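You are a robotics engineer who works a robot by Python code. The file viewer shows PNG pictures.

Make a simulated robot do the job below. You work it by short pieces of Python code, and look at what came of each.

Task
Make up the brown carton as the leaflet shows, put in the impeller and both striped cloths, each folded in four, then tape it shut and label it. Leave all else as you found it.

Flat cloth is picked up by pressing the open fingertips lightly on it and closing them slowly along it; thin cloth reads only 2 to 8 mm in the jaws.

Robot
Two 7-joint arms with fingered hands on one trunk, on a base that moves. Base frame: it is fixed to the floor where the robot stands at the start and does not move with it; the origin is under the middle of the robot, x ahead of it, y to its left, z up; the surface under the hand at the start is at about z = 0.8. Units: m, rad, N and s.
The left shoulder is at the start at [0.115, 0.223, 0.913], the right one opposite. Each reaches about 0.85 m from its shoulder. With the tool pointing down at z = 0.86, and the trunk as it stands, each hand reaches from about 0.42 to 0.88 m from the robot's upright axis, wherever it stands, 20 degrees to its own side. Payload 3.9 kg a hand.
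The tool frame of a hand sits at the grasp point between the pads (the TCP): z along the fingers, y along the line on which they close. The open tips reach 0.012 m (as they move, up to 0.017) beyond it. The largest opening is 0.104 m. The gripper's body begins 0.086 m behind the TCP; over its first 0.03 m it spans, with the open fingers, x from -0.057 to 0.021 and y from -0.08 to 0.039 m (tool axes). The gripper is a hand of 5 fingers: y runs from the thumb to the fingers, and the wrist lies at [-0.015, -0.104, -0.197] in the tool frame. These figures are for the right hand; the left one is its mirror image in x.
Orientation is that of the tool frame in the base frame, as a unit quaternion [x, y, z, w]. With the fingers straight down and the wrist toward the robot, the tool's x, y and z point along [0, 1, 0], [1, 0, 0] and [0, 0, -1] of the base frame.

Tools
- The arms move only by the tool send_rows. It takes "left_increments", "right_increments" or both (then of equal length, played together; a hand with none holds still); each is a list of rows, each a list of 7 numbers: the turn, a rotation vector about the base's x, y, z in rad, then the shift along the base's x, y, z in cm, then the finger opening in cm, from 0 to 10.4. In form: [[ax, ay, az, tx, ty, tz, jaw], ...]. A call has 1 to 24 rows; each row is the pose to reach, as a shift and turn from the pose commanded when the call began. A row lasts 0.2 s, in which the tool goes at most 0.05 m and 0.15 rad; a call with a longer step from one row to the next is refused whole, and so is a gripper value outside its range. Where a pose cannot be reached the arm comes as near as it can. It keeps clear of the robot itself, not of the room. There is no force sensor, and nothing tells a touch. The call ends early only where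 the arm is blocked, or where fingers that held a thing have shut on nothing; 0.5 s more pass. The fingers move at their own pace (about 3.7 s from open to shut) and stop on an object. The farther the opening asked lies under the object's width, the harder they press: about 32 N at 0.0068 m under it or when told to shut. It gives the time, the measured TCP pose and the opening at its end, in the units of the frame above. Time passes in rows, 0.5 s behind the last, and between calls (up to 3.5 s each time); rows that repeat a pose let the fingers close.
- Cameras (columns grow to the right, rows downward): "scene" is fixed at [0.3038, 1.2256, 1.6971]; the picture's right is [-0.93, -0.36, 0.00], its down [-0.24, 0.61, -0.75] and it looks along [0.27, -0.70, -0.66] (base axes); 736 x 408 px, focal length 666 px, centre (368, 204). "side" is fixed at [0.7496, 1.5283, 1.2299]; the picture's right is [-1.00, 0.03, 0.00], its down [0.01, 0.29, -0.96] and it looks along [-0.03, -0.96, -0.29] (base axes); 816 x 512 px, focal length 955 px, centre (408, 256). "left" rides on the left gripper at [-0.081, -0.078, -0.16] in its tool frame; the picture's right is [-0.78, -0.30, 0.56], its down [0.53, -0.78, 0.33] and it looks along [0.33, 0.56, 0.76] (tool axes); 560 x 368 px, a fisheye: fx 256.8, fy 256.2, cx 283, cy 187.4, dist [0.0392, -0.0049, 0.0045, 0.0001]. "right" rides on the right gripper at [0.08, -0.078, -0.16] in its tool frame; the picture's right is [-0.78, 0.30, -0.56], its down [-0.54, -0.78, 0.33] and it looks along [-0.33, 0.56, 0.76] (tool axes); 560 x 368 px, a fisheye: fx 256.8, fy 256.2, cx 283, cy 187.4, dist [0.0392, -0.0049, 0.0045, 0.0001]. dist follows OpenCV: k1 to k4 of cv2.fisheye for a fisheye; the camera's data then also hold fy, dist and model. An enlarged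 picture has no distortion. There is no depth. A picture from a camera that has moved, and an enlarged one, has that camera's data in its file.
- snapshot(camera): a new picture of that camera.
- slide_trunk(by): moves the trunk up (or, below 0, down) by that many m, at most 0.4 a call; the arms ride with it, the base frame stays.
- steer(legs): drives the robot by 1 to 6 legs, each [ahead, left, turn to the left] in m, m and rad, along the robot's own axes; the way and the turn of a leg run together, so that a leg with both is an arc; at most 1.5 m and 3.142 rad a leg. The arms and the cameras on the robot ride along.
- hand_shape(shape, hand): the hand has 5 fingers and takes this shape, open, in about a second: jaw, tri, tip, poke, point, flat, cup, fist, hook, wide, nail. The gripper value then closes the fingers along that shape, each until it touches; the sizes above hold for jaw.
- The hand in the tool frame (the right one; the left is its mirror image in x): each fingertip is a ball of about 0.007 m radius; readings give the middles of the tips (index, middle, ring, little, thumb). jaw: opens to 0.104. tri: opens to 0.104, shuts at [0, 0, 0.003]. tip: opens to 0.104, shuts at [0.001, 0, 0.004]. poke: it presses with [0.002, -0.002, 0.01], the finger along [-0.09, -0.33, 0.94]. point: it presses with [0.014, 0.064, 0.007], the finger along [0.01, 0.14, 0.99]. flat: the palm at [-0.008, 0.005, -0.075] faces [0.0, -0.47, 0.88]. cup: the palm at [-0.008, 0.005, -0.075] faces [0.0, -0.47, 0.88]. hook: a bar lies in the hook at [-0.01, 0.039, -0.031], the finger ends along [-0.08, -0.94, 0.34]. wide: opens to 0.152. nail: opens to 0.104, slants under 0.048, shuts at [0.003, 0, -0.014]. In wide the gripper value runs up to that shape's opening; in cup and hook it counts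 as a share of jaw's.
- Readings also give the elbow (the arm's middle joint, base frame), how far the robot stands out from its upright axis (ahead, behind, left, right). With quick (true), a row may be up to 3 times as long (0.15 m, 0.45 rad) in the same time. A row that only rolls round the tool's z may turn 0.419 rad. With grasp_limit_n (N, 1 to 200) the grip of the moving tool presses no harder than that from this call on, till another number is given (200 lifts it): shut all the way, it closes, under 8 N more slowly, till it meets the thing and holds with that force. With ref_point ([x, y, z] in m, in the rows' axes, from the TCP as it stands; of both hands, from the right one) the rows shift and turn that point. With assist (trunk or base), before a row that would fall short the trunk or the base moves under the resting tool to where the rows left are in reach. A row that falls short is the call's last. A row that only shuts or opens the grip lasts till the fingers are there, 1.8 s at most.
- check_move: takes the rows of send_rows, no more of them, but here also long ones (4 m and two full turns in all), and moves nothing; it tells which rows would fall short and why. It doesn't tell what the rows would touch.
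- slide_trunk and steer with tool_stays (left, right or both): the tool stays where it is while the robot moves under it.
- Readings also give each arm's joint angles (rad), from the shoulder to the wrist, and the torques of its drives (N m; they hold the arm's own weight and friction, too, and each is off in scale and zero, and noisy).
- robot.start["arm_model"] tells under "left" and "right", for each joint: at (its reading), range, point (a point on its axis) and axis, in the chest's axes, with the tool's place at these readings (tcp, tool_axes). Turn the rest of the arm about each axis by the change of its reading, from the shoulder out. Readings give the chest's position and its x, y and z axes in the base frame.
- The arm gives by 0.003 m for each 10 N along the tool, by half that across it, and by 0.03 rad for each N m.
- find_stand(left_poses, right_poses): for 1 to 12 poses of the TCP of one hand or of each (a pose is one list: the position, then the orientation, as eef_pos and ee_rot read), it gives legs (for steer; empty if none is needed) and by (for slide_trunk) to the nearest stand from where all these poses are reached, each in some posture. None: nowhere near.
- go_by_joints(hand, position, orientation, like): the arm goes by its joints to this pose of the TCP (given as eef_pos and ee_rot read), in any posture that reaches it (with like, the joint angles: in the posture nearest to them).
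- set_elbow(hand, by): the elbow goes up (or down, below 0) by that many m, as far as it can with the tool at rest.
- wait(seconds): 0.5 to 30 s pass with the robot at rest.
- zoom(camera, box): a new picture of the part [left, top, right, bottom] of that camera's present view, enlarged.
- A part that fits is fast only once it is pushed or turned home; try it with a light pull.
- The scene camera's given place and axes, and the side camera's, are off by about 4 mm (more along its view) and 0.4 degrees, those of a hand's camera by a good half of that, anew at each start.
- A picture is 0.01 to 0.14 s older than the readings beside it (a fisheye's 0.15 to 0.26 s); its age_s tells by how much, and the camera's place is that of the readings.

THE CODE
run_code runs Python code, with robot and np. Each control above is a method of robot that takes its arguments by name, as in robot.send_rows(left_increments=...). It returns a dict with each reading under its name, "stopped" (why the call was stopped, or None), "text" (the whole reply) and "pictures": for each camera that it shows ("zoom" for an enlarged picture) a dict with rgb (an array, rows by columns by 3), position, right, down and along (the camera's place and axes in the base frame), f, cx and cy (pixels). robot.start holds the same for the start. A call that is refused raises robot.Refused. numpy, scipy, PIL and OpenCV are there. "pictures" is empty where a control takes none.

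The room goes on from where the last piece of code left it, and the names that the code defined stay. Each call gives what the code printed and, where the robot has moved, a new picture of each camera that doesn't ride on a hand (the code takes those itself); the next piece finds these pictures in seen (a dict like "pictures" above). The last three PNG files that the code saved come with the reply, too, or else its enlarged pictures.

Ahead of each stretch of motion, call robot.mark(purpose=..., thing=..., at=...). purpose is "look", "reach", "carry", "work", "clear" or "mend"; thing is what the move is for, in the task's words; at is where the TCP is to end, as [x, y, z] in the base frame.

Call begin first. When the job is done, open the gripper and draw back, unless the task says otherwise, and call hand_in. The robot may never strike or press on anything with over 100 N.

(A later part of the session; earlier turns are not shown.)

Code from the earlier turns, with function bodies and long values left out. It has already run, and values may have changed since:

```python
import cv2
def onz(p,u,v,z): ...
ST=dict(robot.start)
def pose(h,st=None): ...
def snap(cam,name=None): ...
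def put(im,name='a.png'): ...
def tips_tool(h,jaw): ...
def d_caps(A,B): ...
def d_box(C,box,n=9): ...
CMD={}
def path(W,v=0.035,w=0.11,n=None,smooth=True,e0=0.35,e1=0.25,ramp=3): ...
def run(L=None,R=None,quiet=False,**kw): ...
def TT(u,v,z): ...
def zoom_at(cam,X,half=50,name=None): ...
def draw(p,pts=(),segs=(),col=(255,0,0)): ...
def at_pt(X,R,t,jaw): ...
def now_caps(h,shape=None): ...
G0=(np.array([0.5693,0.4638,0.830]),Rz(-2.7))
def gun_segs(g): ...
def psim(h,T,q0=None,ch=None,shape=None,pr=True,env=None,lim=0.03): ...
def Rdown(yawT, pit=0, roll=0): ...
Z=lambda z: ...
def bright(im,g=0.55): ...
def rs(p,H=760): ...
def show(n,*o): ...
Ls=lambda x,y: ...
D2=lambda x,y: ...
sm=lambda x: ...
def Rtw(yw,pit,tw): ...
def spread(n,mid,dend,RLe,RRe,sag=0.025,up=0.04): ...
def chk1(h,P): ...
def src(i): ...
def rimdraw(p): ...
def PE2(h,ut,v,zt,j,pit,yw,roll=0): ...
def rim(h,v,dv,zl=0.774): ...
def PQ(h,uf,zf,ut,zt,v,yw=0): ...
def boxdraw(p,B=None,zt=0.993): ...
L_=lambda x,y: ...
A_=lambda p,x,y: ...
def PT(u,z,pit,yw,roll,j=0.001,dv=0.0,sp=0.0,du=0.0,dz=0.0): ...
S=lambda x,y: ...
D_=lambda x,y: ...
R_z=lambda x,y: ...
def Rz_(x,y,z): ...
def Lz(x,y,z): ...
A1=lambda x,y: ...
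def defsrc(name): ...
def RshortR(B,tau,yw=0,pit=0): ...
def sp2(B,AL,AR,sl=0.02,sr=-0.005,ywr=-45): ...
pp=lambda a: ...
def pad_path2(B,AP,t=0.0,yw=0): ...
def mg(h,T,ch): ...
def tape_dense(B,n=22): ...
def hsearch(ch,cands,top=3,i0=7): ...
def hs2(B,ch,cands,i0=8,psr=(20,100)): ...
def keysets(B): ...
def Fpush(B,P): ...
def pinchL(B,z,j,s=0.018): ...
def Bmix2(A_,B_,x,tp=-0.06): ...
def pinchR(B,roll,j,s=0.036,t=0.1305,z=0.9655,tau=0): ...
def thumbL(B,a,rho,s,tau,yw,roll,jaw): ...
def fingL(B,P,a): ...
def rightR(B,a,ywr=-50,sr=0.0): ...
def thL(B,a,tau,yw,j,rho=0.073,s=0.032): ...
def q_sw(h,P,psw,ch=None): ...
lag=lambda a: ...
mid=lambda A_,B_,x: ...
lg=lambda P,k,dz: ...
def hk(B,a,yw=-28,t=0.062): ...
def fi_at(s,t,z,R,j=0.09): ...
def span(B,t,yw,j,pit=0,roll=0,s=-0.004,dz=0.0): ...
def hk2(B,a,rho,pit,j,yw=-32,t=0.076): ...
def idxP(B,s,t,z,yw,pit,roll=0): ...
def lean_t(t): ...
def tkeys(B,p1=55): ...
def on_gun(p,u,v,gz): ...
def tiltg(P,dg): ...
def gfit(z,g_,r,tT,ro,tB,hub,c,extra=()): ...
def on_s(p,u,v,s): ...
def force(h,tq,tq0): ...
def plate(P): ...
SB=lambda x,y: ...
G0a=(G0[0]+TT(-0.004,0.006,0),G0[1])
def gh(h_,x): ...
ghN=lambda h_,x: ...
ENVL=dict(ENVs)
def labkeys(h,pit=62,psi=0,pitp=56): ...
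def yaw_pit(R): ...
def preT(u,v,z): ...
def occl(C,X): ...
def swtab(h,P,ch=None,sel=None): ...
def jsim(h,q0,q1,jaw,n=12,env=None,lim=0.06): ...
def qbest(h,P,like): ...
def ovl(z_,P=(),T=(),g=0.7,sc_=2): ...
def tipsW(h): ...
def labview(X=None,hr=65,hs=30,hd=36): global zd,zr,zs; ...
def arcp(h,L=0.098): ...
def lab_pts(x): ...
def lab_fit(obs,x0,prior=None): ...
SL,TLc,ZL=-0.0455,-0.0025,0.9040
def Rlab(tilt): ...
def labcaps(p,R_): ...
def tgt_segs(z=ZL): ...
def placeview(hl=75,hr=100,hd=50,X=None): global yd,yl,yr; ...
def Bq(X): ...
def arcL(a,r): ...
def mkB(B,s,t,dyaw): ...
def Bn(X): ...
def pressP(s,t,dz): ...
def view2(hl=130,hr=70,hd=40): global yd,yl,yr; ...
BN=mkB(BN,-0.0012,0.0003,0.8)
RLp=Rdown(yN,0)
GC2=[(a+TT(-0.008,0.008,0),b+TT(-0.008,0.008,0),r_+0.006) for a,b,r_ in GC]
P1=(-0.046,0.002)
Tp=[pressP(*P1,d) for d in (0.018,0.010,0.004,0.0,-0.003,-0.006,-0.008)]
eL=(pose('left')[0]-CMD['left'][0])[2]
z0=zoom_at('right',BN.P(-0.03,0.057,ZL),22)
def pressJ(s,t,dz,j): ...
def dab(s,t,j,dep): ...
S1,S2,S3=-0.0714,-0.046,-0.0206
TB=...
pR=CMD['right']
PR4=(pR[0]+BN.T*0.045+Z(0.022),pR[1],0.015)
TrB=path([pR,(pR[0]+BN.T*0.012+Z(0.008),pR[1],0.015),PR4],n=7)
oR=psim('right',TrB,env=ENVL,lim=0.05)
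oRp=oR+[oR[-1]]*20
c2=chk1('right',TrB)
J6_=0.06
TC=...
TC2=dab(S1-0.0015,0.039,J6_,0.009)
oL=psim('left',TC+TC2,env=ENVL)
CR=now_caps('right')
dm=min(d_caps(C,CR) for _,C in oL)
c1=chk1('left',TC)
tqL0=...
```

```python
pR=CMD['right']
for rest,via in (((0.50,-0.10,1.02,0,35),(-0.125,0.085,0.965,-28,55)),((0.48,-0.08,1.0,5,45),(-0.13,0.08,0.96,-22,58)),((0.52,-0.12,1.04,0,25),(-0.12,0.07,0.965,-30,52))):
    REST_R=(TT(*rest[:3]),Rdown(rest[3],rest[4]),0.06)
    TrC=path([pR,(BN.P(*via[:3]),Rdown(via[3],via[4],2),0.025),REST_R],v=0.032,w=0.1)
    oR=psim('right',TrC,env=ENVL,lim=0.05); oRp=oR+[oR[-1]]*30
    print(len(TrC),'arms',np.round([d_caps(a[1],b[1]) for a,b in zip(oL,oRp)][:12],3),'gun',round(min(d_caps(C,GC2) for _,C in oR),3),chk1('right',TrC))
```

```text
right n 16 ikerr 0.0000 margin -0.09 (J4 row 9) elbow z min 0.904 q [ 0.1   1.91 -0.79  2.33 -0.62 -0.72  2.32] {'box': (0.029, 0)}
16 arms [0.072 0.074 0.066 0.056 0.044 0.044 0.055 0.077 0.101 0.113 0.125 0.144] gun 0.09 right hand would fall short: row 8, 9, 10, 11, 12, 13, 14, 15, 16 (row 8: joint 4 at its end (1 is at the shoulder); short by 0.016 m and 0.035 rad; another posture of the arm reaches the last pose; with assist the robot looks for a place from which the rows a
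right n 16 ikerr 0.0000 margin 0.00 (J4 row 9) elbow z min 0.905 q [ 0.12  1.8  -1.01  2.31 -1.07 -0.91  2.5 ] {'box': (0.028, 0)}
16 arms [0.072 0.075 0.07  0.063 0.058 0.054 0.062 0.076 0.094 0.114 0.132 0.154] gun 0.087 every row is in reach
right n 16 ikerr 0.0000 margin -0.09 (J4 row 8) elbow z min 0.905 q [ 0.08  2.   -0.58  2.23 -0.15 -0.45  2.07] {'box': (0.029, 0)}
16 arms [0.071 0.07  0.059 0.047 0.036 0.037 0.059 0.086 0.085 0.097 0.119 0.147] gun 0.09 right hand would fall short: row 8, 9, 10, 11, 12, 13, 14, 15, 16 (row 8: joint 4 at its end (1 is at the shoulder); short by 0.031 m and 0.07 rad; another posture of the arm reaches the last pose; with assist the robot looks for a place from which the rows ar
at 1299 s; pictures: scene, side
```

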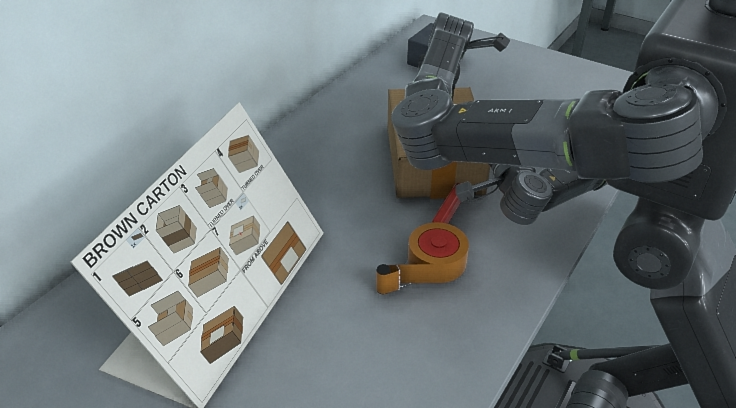

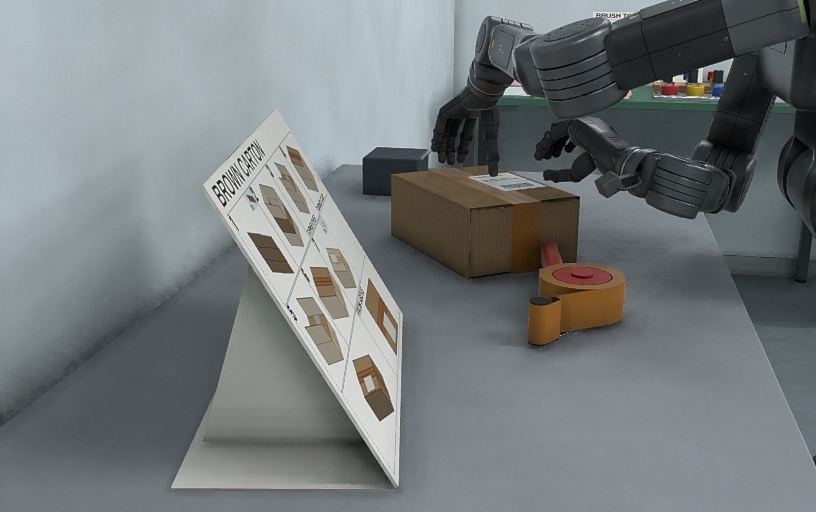

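```python
opts=[]
for rest,via in (((0.55,-0.11,0.97,0,52),(-0.135,0.06,0.955,-28,60)),((0.55,-0.10,0.96,-5,55),(-0.14,0.07,0.95,-34,60)),((0.56,-0.10,0.98,-8,50),(-0.13,0.05,0.955,-36,60))):
    REST_R=(TT(*rest[:3]),Rdown(rest[3],rest[4]),0.07)
    T_=path([pR,(BN.P(*via[:3]),Rdown(via[3],via[4],2),0.025),REST_R],v=0.032,w=0.1)
    oR=psim('right',T_,env=ENVL,lim=0.05); oRp=oR+[oR[-1]]*30; opts.append((T_,oR))
    print(len(T_),'arms',np.round([d_caps(a[1],b[1]) for a,b in zip(oL,oRp)][:12],3),'gun',round(min(d_caps(C,GC2) for _,C in oR),3),chk1('right',T_)[:60])
```

```text
right n 16 ikerr 0.0000 margin 0.05 (J6 row 0) elbow z min 0.905 q [ 0.15  1.51 -0.91  2.03 -1.1  -0.86  2.44] {'box': (0.027, 1), 'table': (0.049, 1)}
16 arms [0.073 0.074 0.067 0.062 0.062 0.07  0.086 0.109 0.123 0.139 0.152 0.167] gun 0.086 every row is in reach
right n 16 ikerr 0.0000 margin 0.04 (J6 row 0) elbow z min 0.904 q [ 0.12  1.4  -0.89  2.04 -1.07 -0.99  2.3 ] {'box': (0.025, 1)}
16 arms [0.074 0.077 0.074 0.07  0.068 0.075 0.087 0.107 0.126 0.138 0.145 0.156] gun 0.085 every row is in reach
right n 16 ikerr 0.0000 margin 0.04 (J6 row 0) elbow z min 0.905 q [ 0.09  1.42 -0.74  2.12 -0.81 -0.93  2.1 ] {'box': (0.026, 2)}
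16 arms [0.072 0.072 0.065 0.058 0.056 0.06  0.076 0.099 0.113 0.11  0.115 0.127] gun 0.084 every row is in reach
at 1299 s; pictures: scene, side
```

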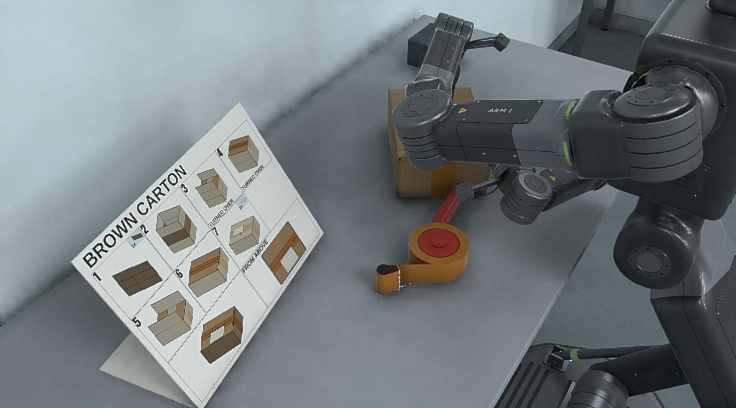

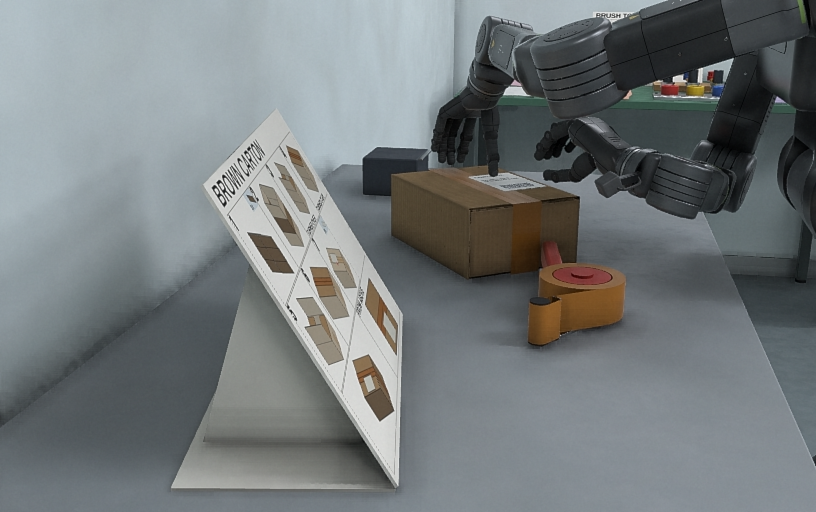

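```python
REST_R=(TT(0.55,-0.11,0.98),Rdown(0,52),0.10)
TrC=path([pR,(BN.P(-0.135,0.06,0.957),Rdown(-28,60,2),0.03),REST_R],n=17)
TC=path([CMD['left'],pressJ(S3-0.004,0.039,0.015,J6_)],n=7)+dab(S3-0.004,0.039,J6_,0.0065)+dab(S2-0.002,0.039,J6_,0.008)+[pressJ(S1-0.0015,0.039,d,J6_) for d in (0.009,0.0,-0.009)]
oR=psim('right',TrC,env=ENVL,lim=0.05); oL=psim('left',TC,env=ENVL); oRp=oR+[oR[-1]]*30; dm=min(d_caps(a[1],b[1]) for a,b in zip(oL,oRp)); db=min(d_box(C,ENVL['box']) for _,C in oR)
c1=chk1('left',TC); c2=chk1('right',TrC); print(len(TC),dm,db,c1,c2)
if 'every' in c1 and 'every' in c2 and dm>0.04 and db>0.018:
    robot.mark(purpose='work',thing='label',at=[float(x) for x in TC[-1][0]])
    tqL0=np.array(ST['left_joint torques'])
    r=run(L=TC,R=TrC); print([Bn(t_) for t_ in tipsW('left')],force('left',np.array(ST['left_joint torques']),tqL0)); view2()
```

```text
right n 17 ikerr 0.0000 margin 0.05 (J6 row 0) elbow z min 0.905 q [ 0.15  1.53 -0.89  2.06 -1.08 -0.86  2.43] {'box': (0.026, 2), 'table': (0.049, 1)}
left n 24 ikerr 0.0000 margin 0.46 (J2 row 0) elbow z min 1.085 q [ 1.11  0.15 -1.44  1.66  0.78 -1.1   0.57] {'box': (-0.009, 23)}
24 0.058074908601780946 0.026261815114525806 every row is in reach every row is in reach
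left p [0.5266 0.043  0.9167] err mm [-0.7 -2.8 10.2] deg [-0.2 -0.  -0.1] w 0.0596 q [1.157, 0.155, -1.457, 1.674, 0.808, -1.096, 0.602]
right p [ 0.5137 -0.2251  0.9806] err mm [-0.2 -0.5  0.6] deg [ 0.  -0.3  0.3] w 0.0952 q [0.028, 1.532, -0.766, 2.056, -1.093, -0.857, 2.435]
[[-0.0806, -0.0379, 0.9127], [-0.0641, -0.0369, 0.9127], [-0.0466, -0.0387, 0.9163], [-0.032, -0.0406, 0.9292], [-0.0749, 0.0378, 0.9127]] [ 1.4 -0.4 19.2]
at 1305 s; pictures: scene, side, a.png, b.png, c.png
```

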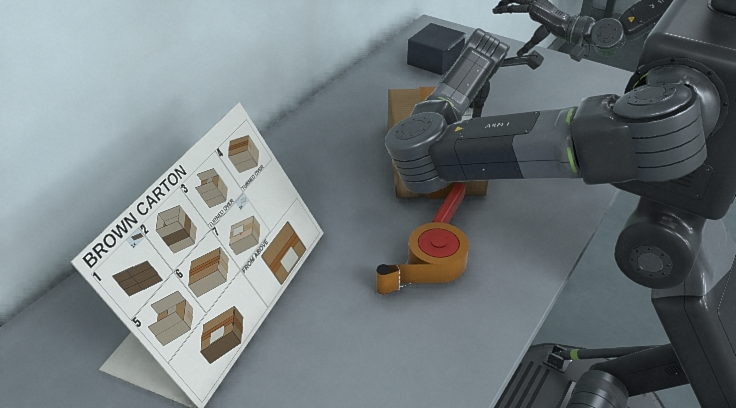

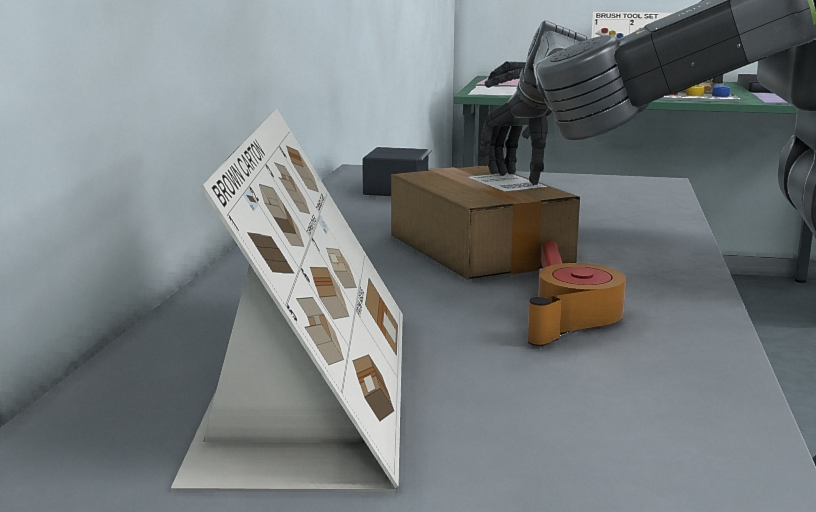

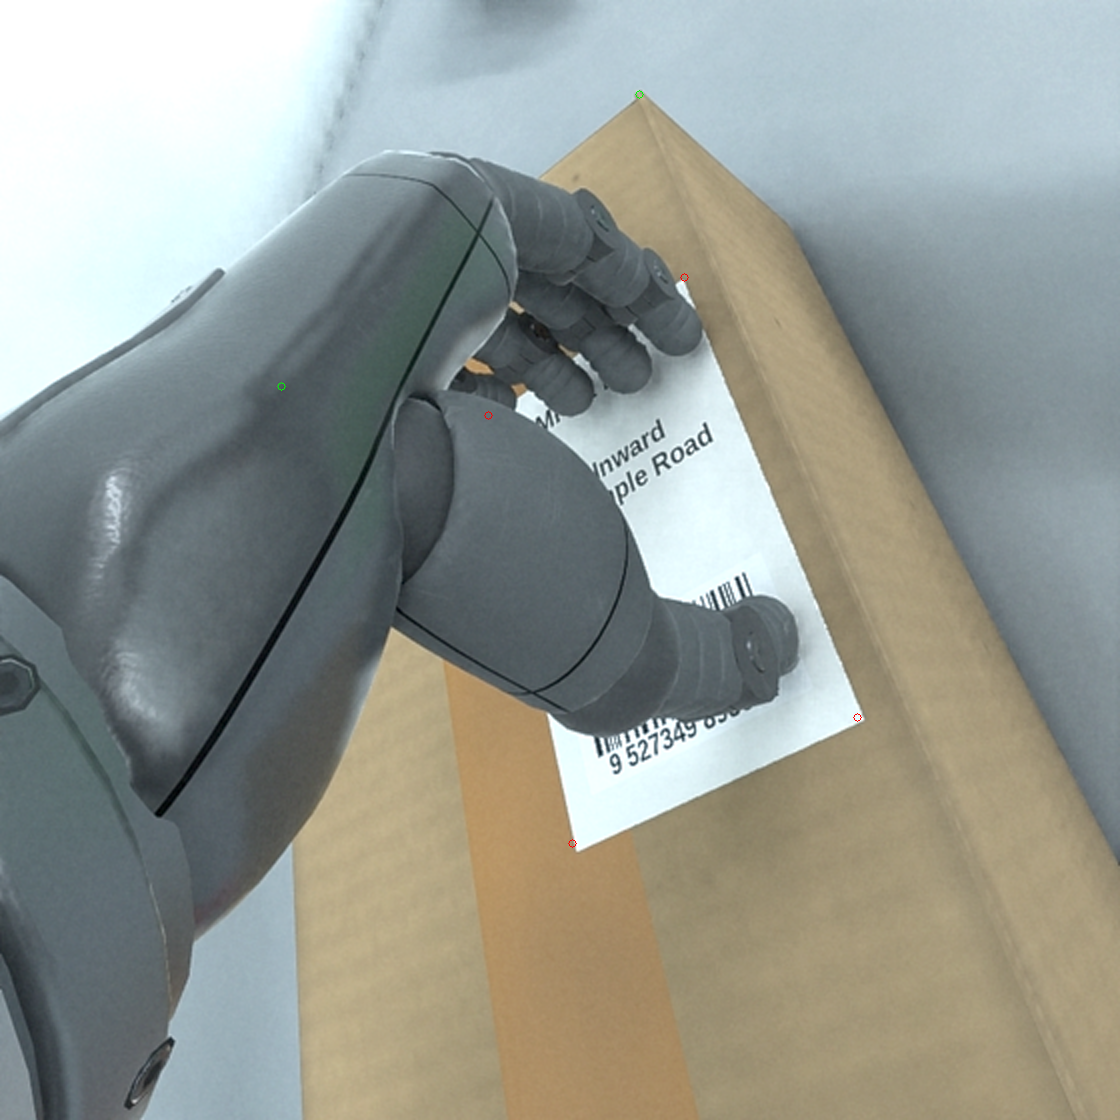

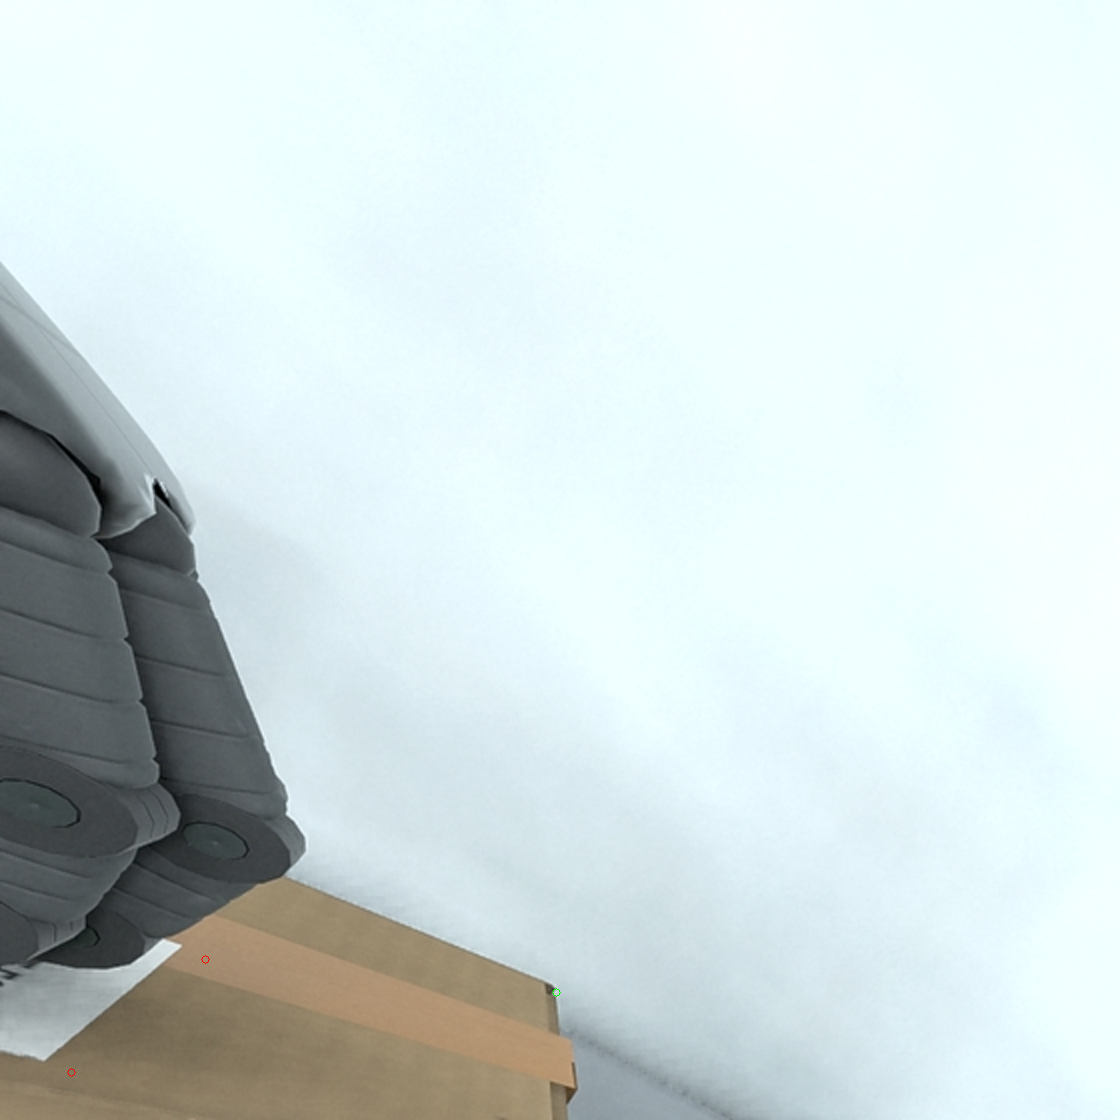

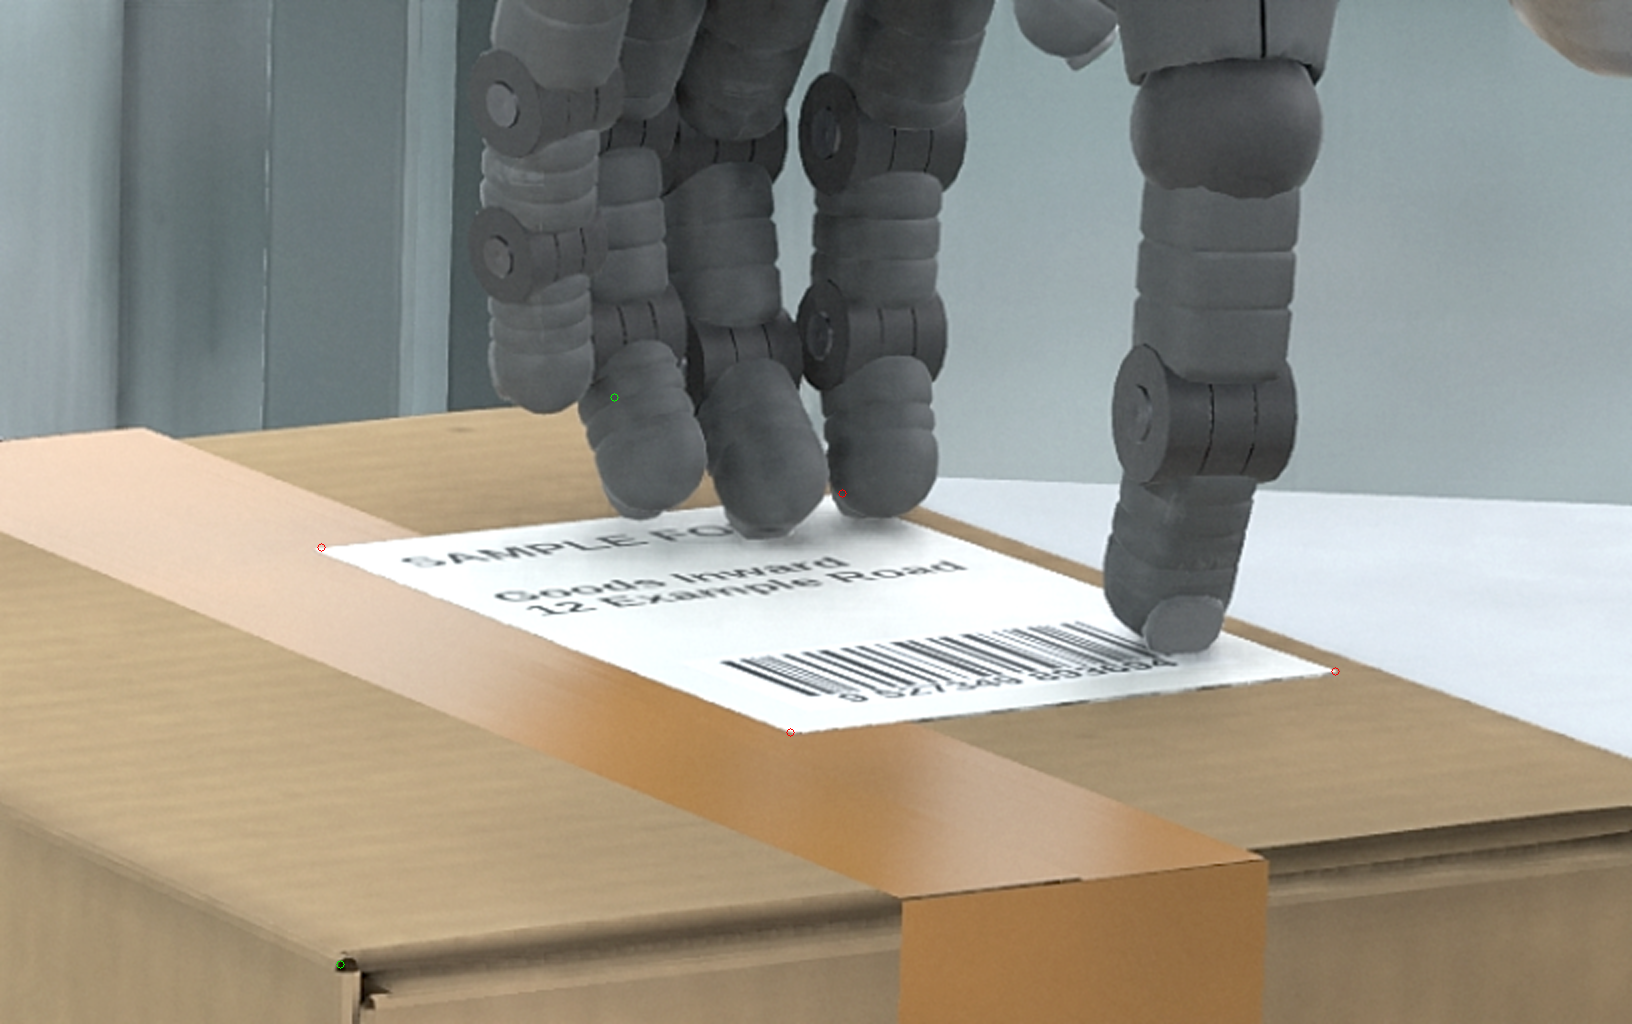

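```python
REST_L=(TT(0.50,0.62,1.08),Rdown(-35,10),0.104)
pL=pressJ(S1-0.0015,0.039,0.004,J6_)
Tl=[pressJ(S1-0.0015,0.039,-0.001,J6_),pL]+path([pL,(pL[0]+Z(0.05),RLp,0.065),(TT(0.53,0.30,1.06),Rdown(-48,6),0.09),REST_L],v=0.038,w=0.1)
oL=psim('left',Tl,env=ENVL,lim=0.06); CR=now_caps('right'); c1=chk1('left',Tl); print(len(Tl),c1,min(d_caps(C,CR) for _,C in oL))
if 'every' in c1:
    robot.mark(purpose='clear',thing='label',at=[float(x) for x in REST_L[0]])
    r=run(L=Tl)
    yl=zoom_at('left',BN.P(-0.02,0.03,ZL-0.02),62); yd=zoom_at('side',BN.P(0,0,ZL-0.03),72); ys=zoom_at('scene',TT(0.52,0.30,0.86),115)
    put(ovl(yl,g=0.85),'a.png'); put(ovl(yd,g=0.85),'b.png'); put(ovl(ys,g=0.9),'c.png')
```

```text
left n 20 ikerr 0.0000 margin 0.35 (J4 row 14) elbow z min 1.097 q [ 1.08  1.57 -0.99  2.09  1.72 -0.83 -0.13] {'box': (-0.001, 0)}
20 every row is in reach 0.1821294424698893
left p [0.6209 0.4994 1.0806] err mm [0.3 0.1 0.6] deg [-0.   0.1  0. ] w 0.0972 q [1.07, 1.578, -0.967, 2.101, 1.71, -0.836, -0.119]
right p [ 0.5138 -0.2238  0.9802] err mm [-0.1  0.8  0.2] deg [-0.1 -0.3  0.3] w 0.0952 q [0.026, 1.532, -0.768, 2.054, -1.096, -0.857, 2.44]
at 1314 s; pictures: scene, side, a.png, b.png, c.png
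```

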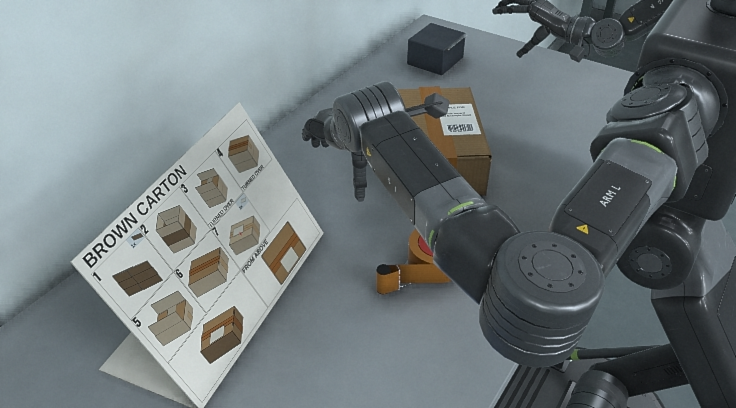

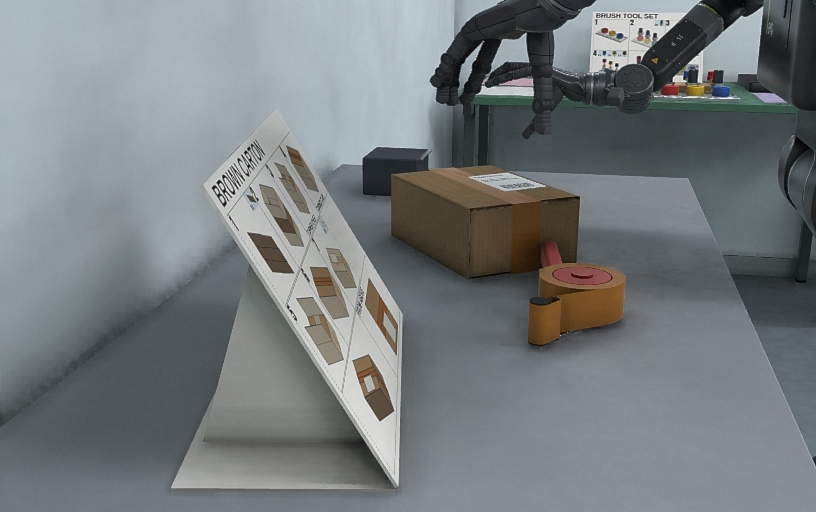

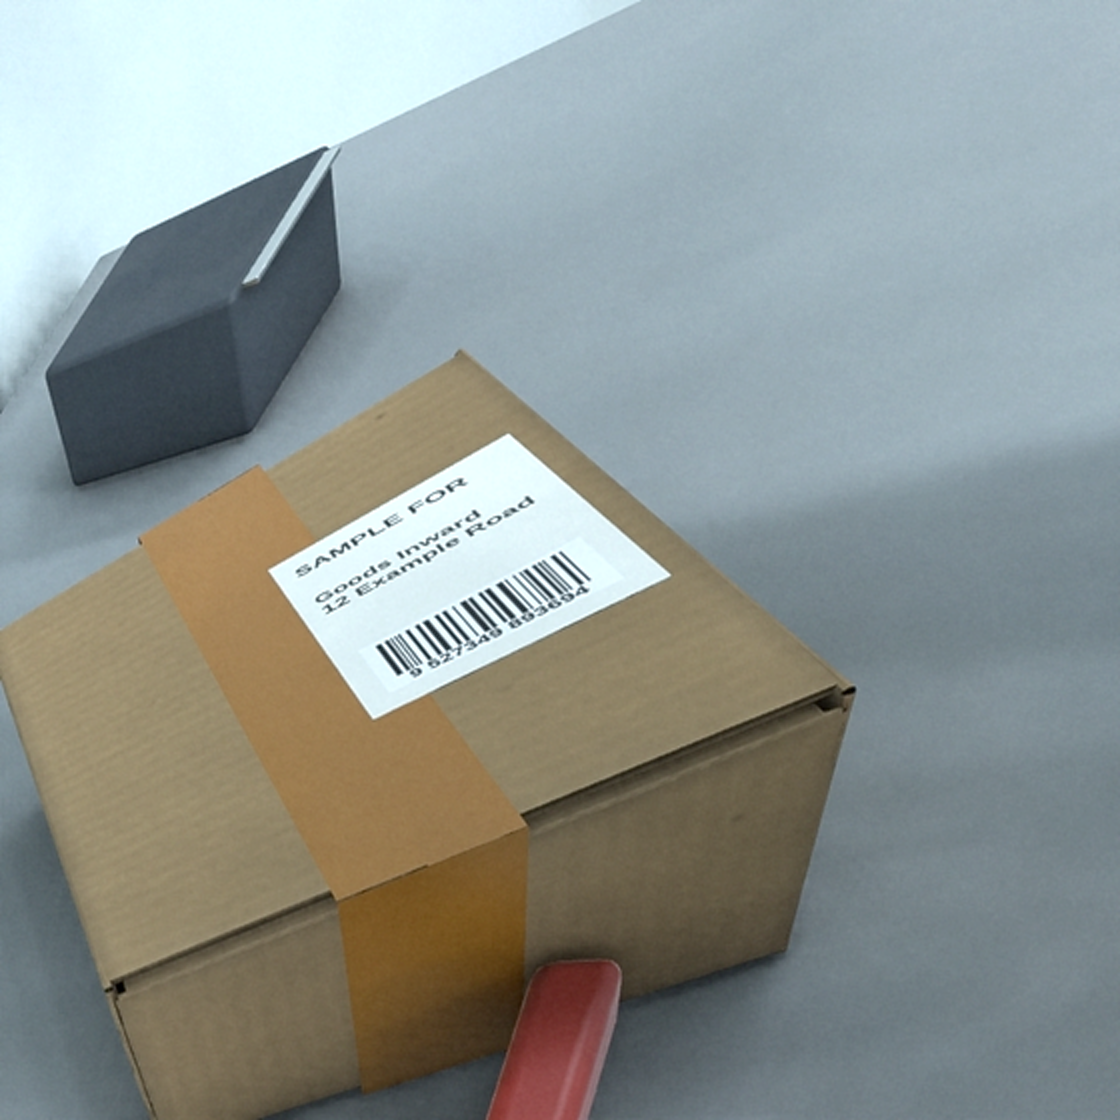

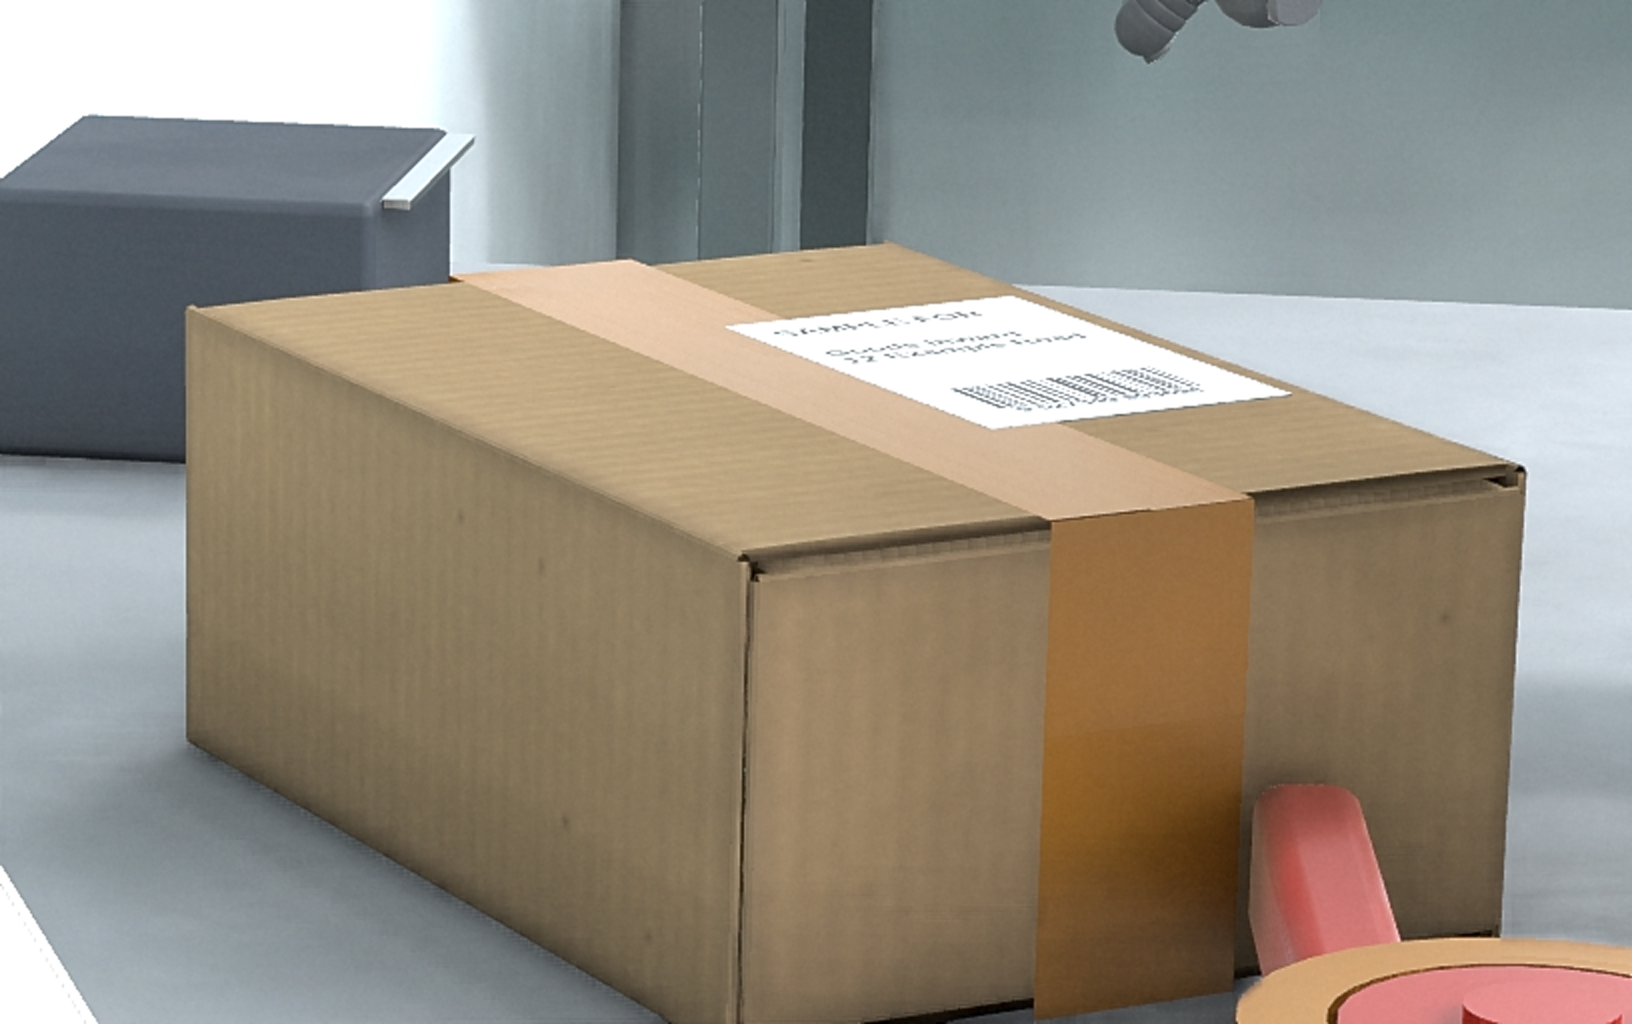

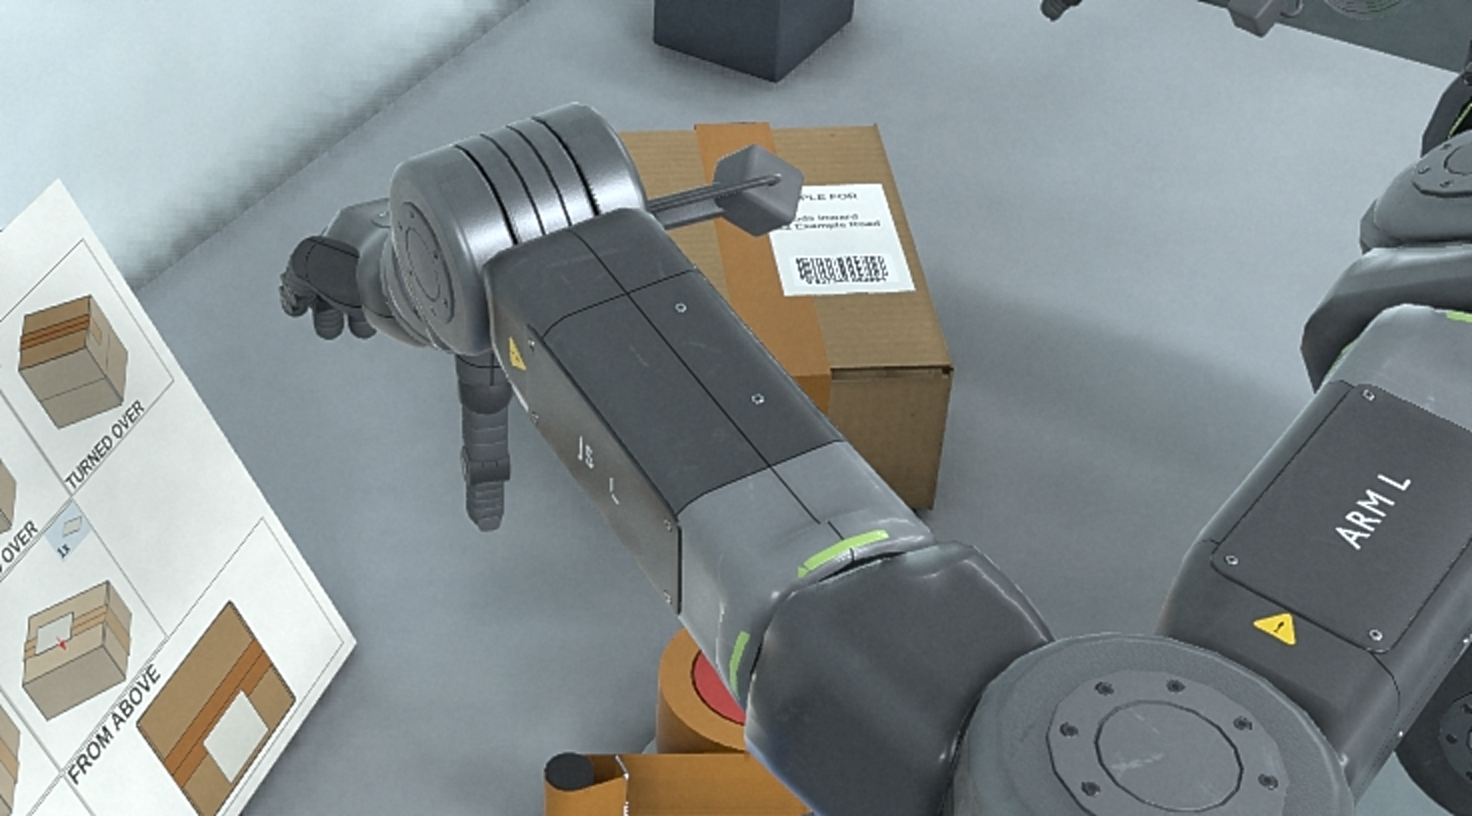

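```python
s0=robot.start['pictures']; sd=snap('side'); sc=snap('scene')
def crop(p,b,k): 
    a=bright(np.asarray(p['rgb']),0.75).astype(np.uint8)[b[1]:b[3],b[0]:b[2]]; return cv2.resize(a,None,fx=k,fy=k,interpolation=cv2.INTER_CUBIC)
put(np.vstack([np.hstack([crop(s0['side'],(150,100,700,512),1.45),crop(sd,(150,100,700,512),1.45)]),np.hstack([crop(s0['scene'],(50,0,600,408),1.45),crop(sc,(50,0,600,408),1.45)])]),'a.png')
zg=zoom_at('left',TT(0.42,0.45,0.85),120); put(cv2.resize(draw(zg,segs=gun_segs(G0 if 'G0' in globals() and isinstance(G0,tuple) else G0a)),None,fx=2,fy=2),'b.png')
zg2=zoom_at('side',TT(0.43,0.46,0.84),70); put(cv2.resize(draw(zg2,segs=gun_segs(G0a)),None,fx=1.6,fy=1.6),'c.png')
print('label',[Bn(onz(yl,x/2,y/2,0.9045))[:2] for x,y in ((269,570),(509,433),(671,575),(373,719))])
print('box',[Bn(onz(yl,x/2,y/2,0.9035))[:2] for x,y in ((460,350),(853,689),(108,988))])
```

```text
label [[-0.0066, -0.0575], [-0.083, -0.059], [-0.0843, 0.0559], [-0.0081, 0.0572]]
box [[-0.0914, -0.1312], [-0.0923, 0.1313], [0.0921, 0.13]]
at 1320 s; pictures: a.png, b.png, c.png
```

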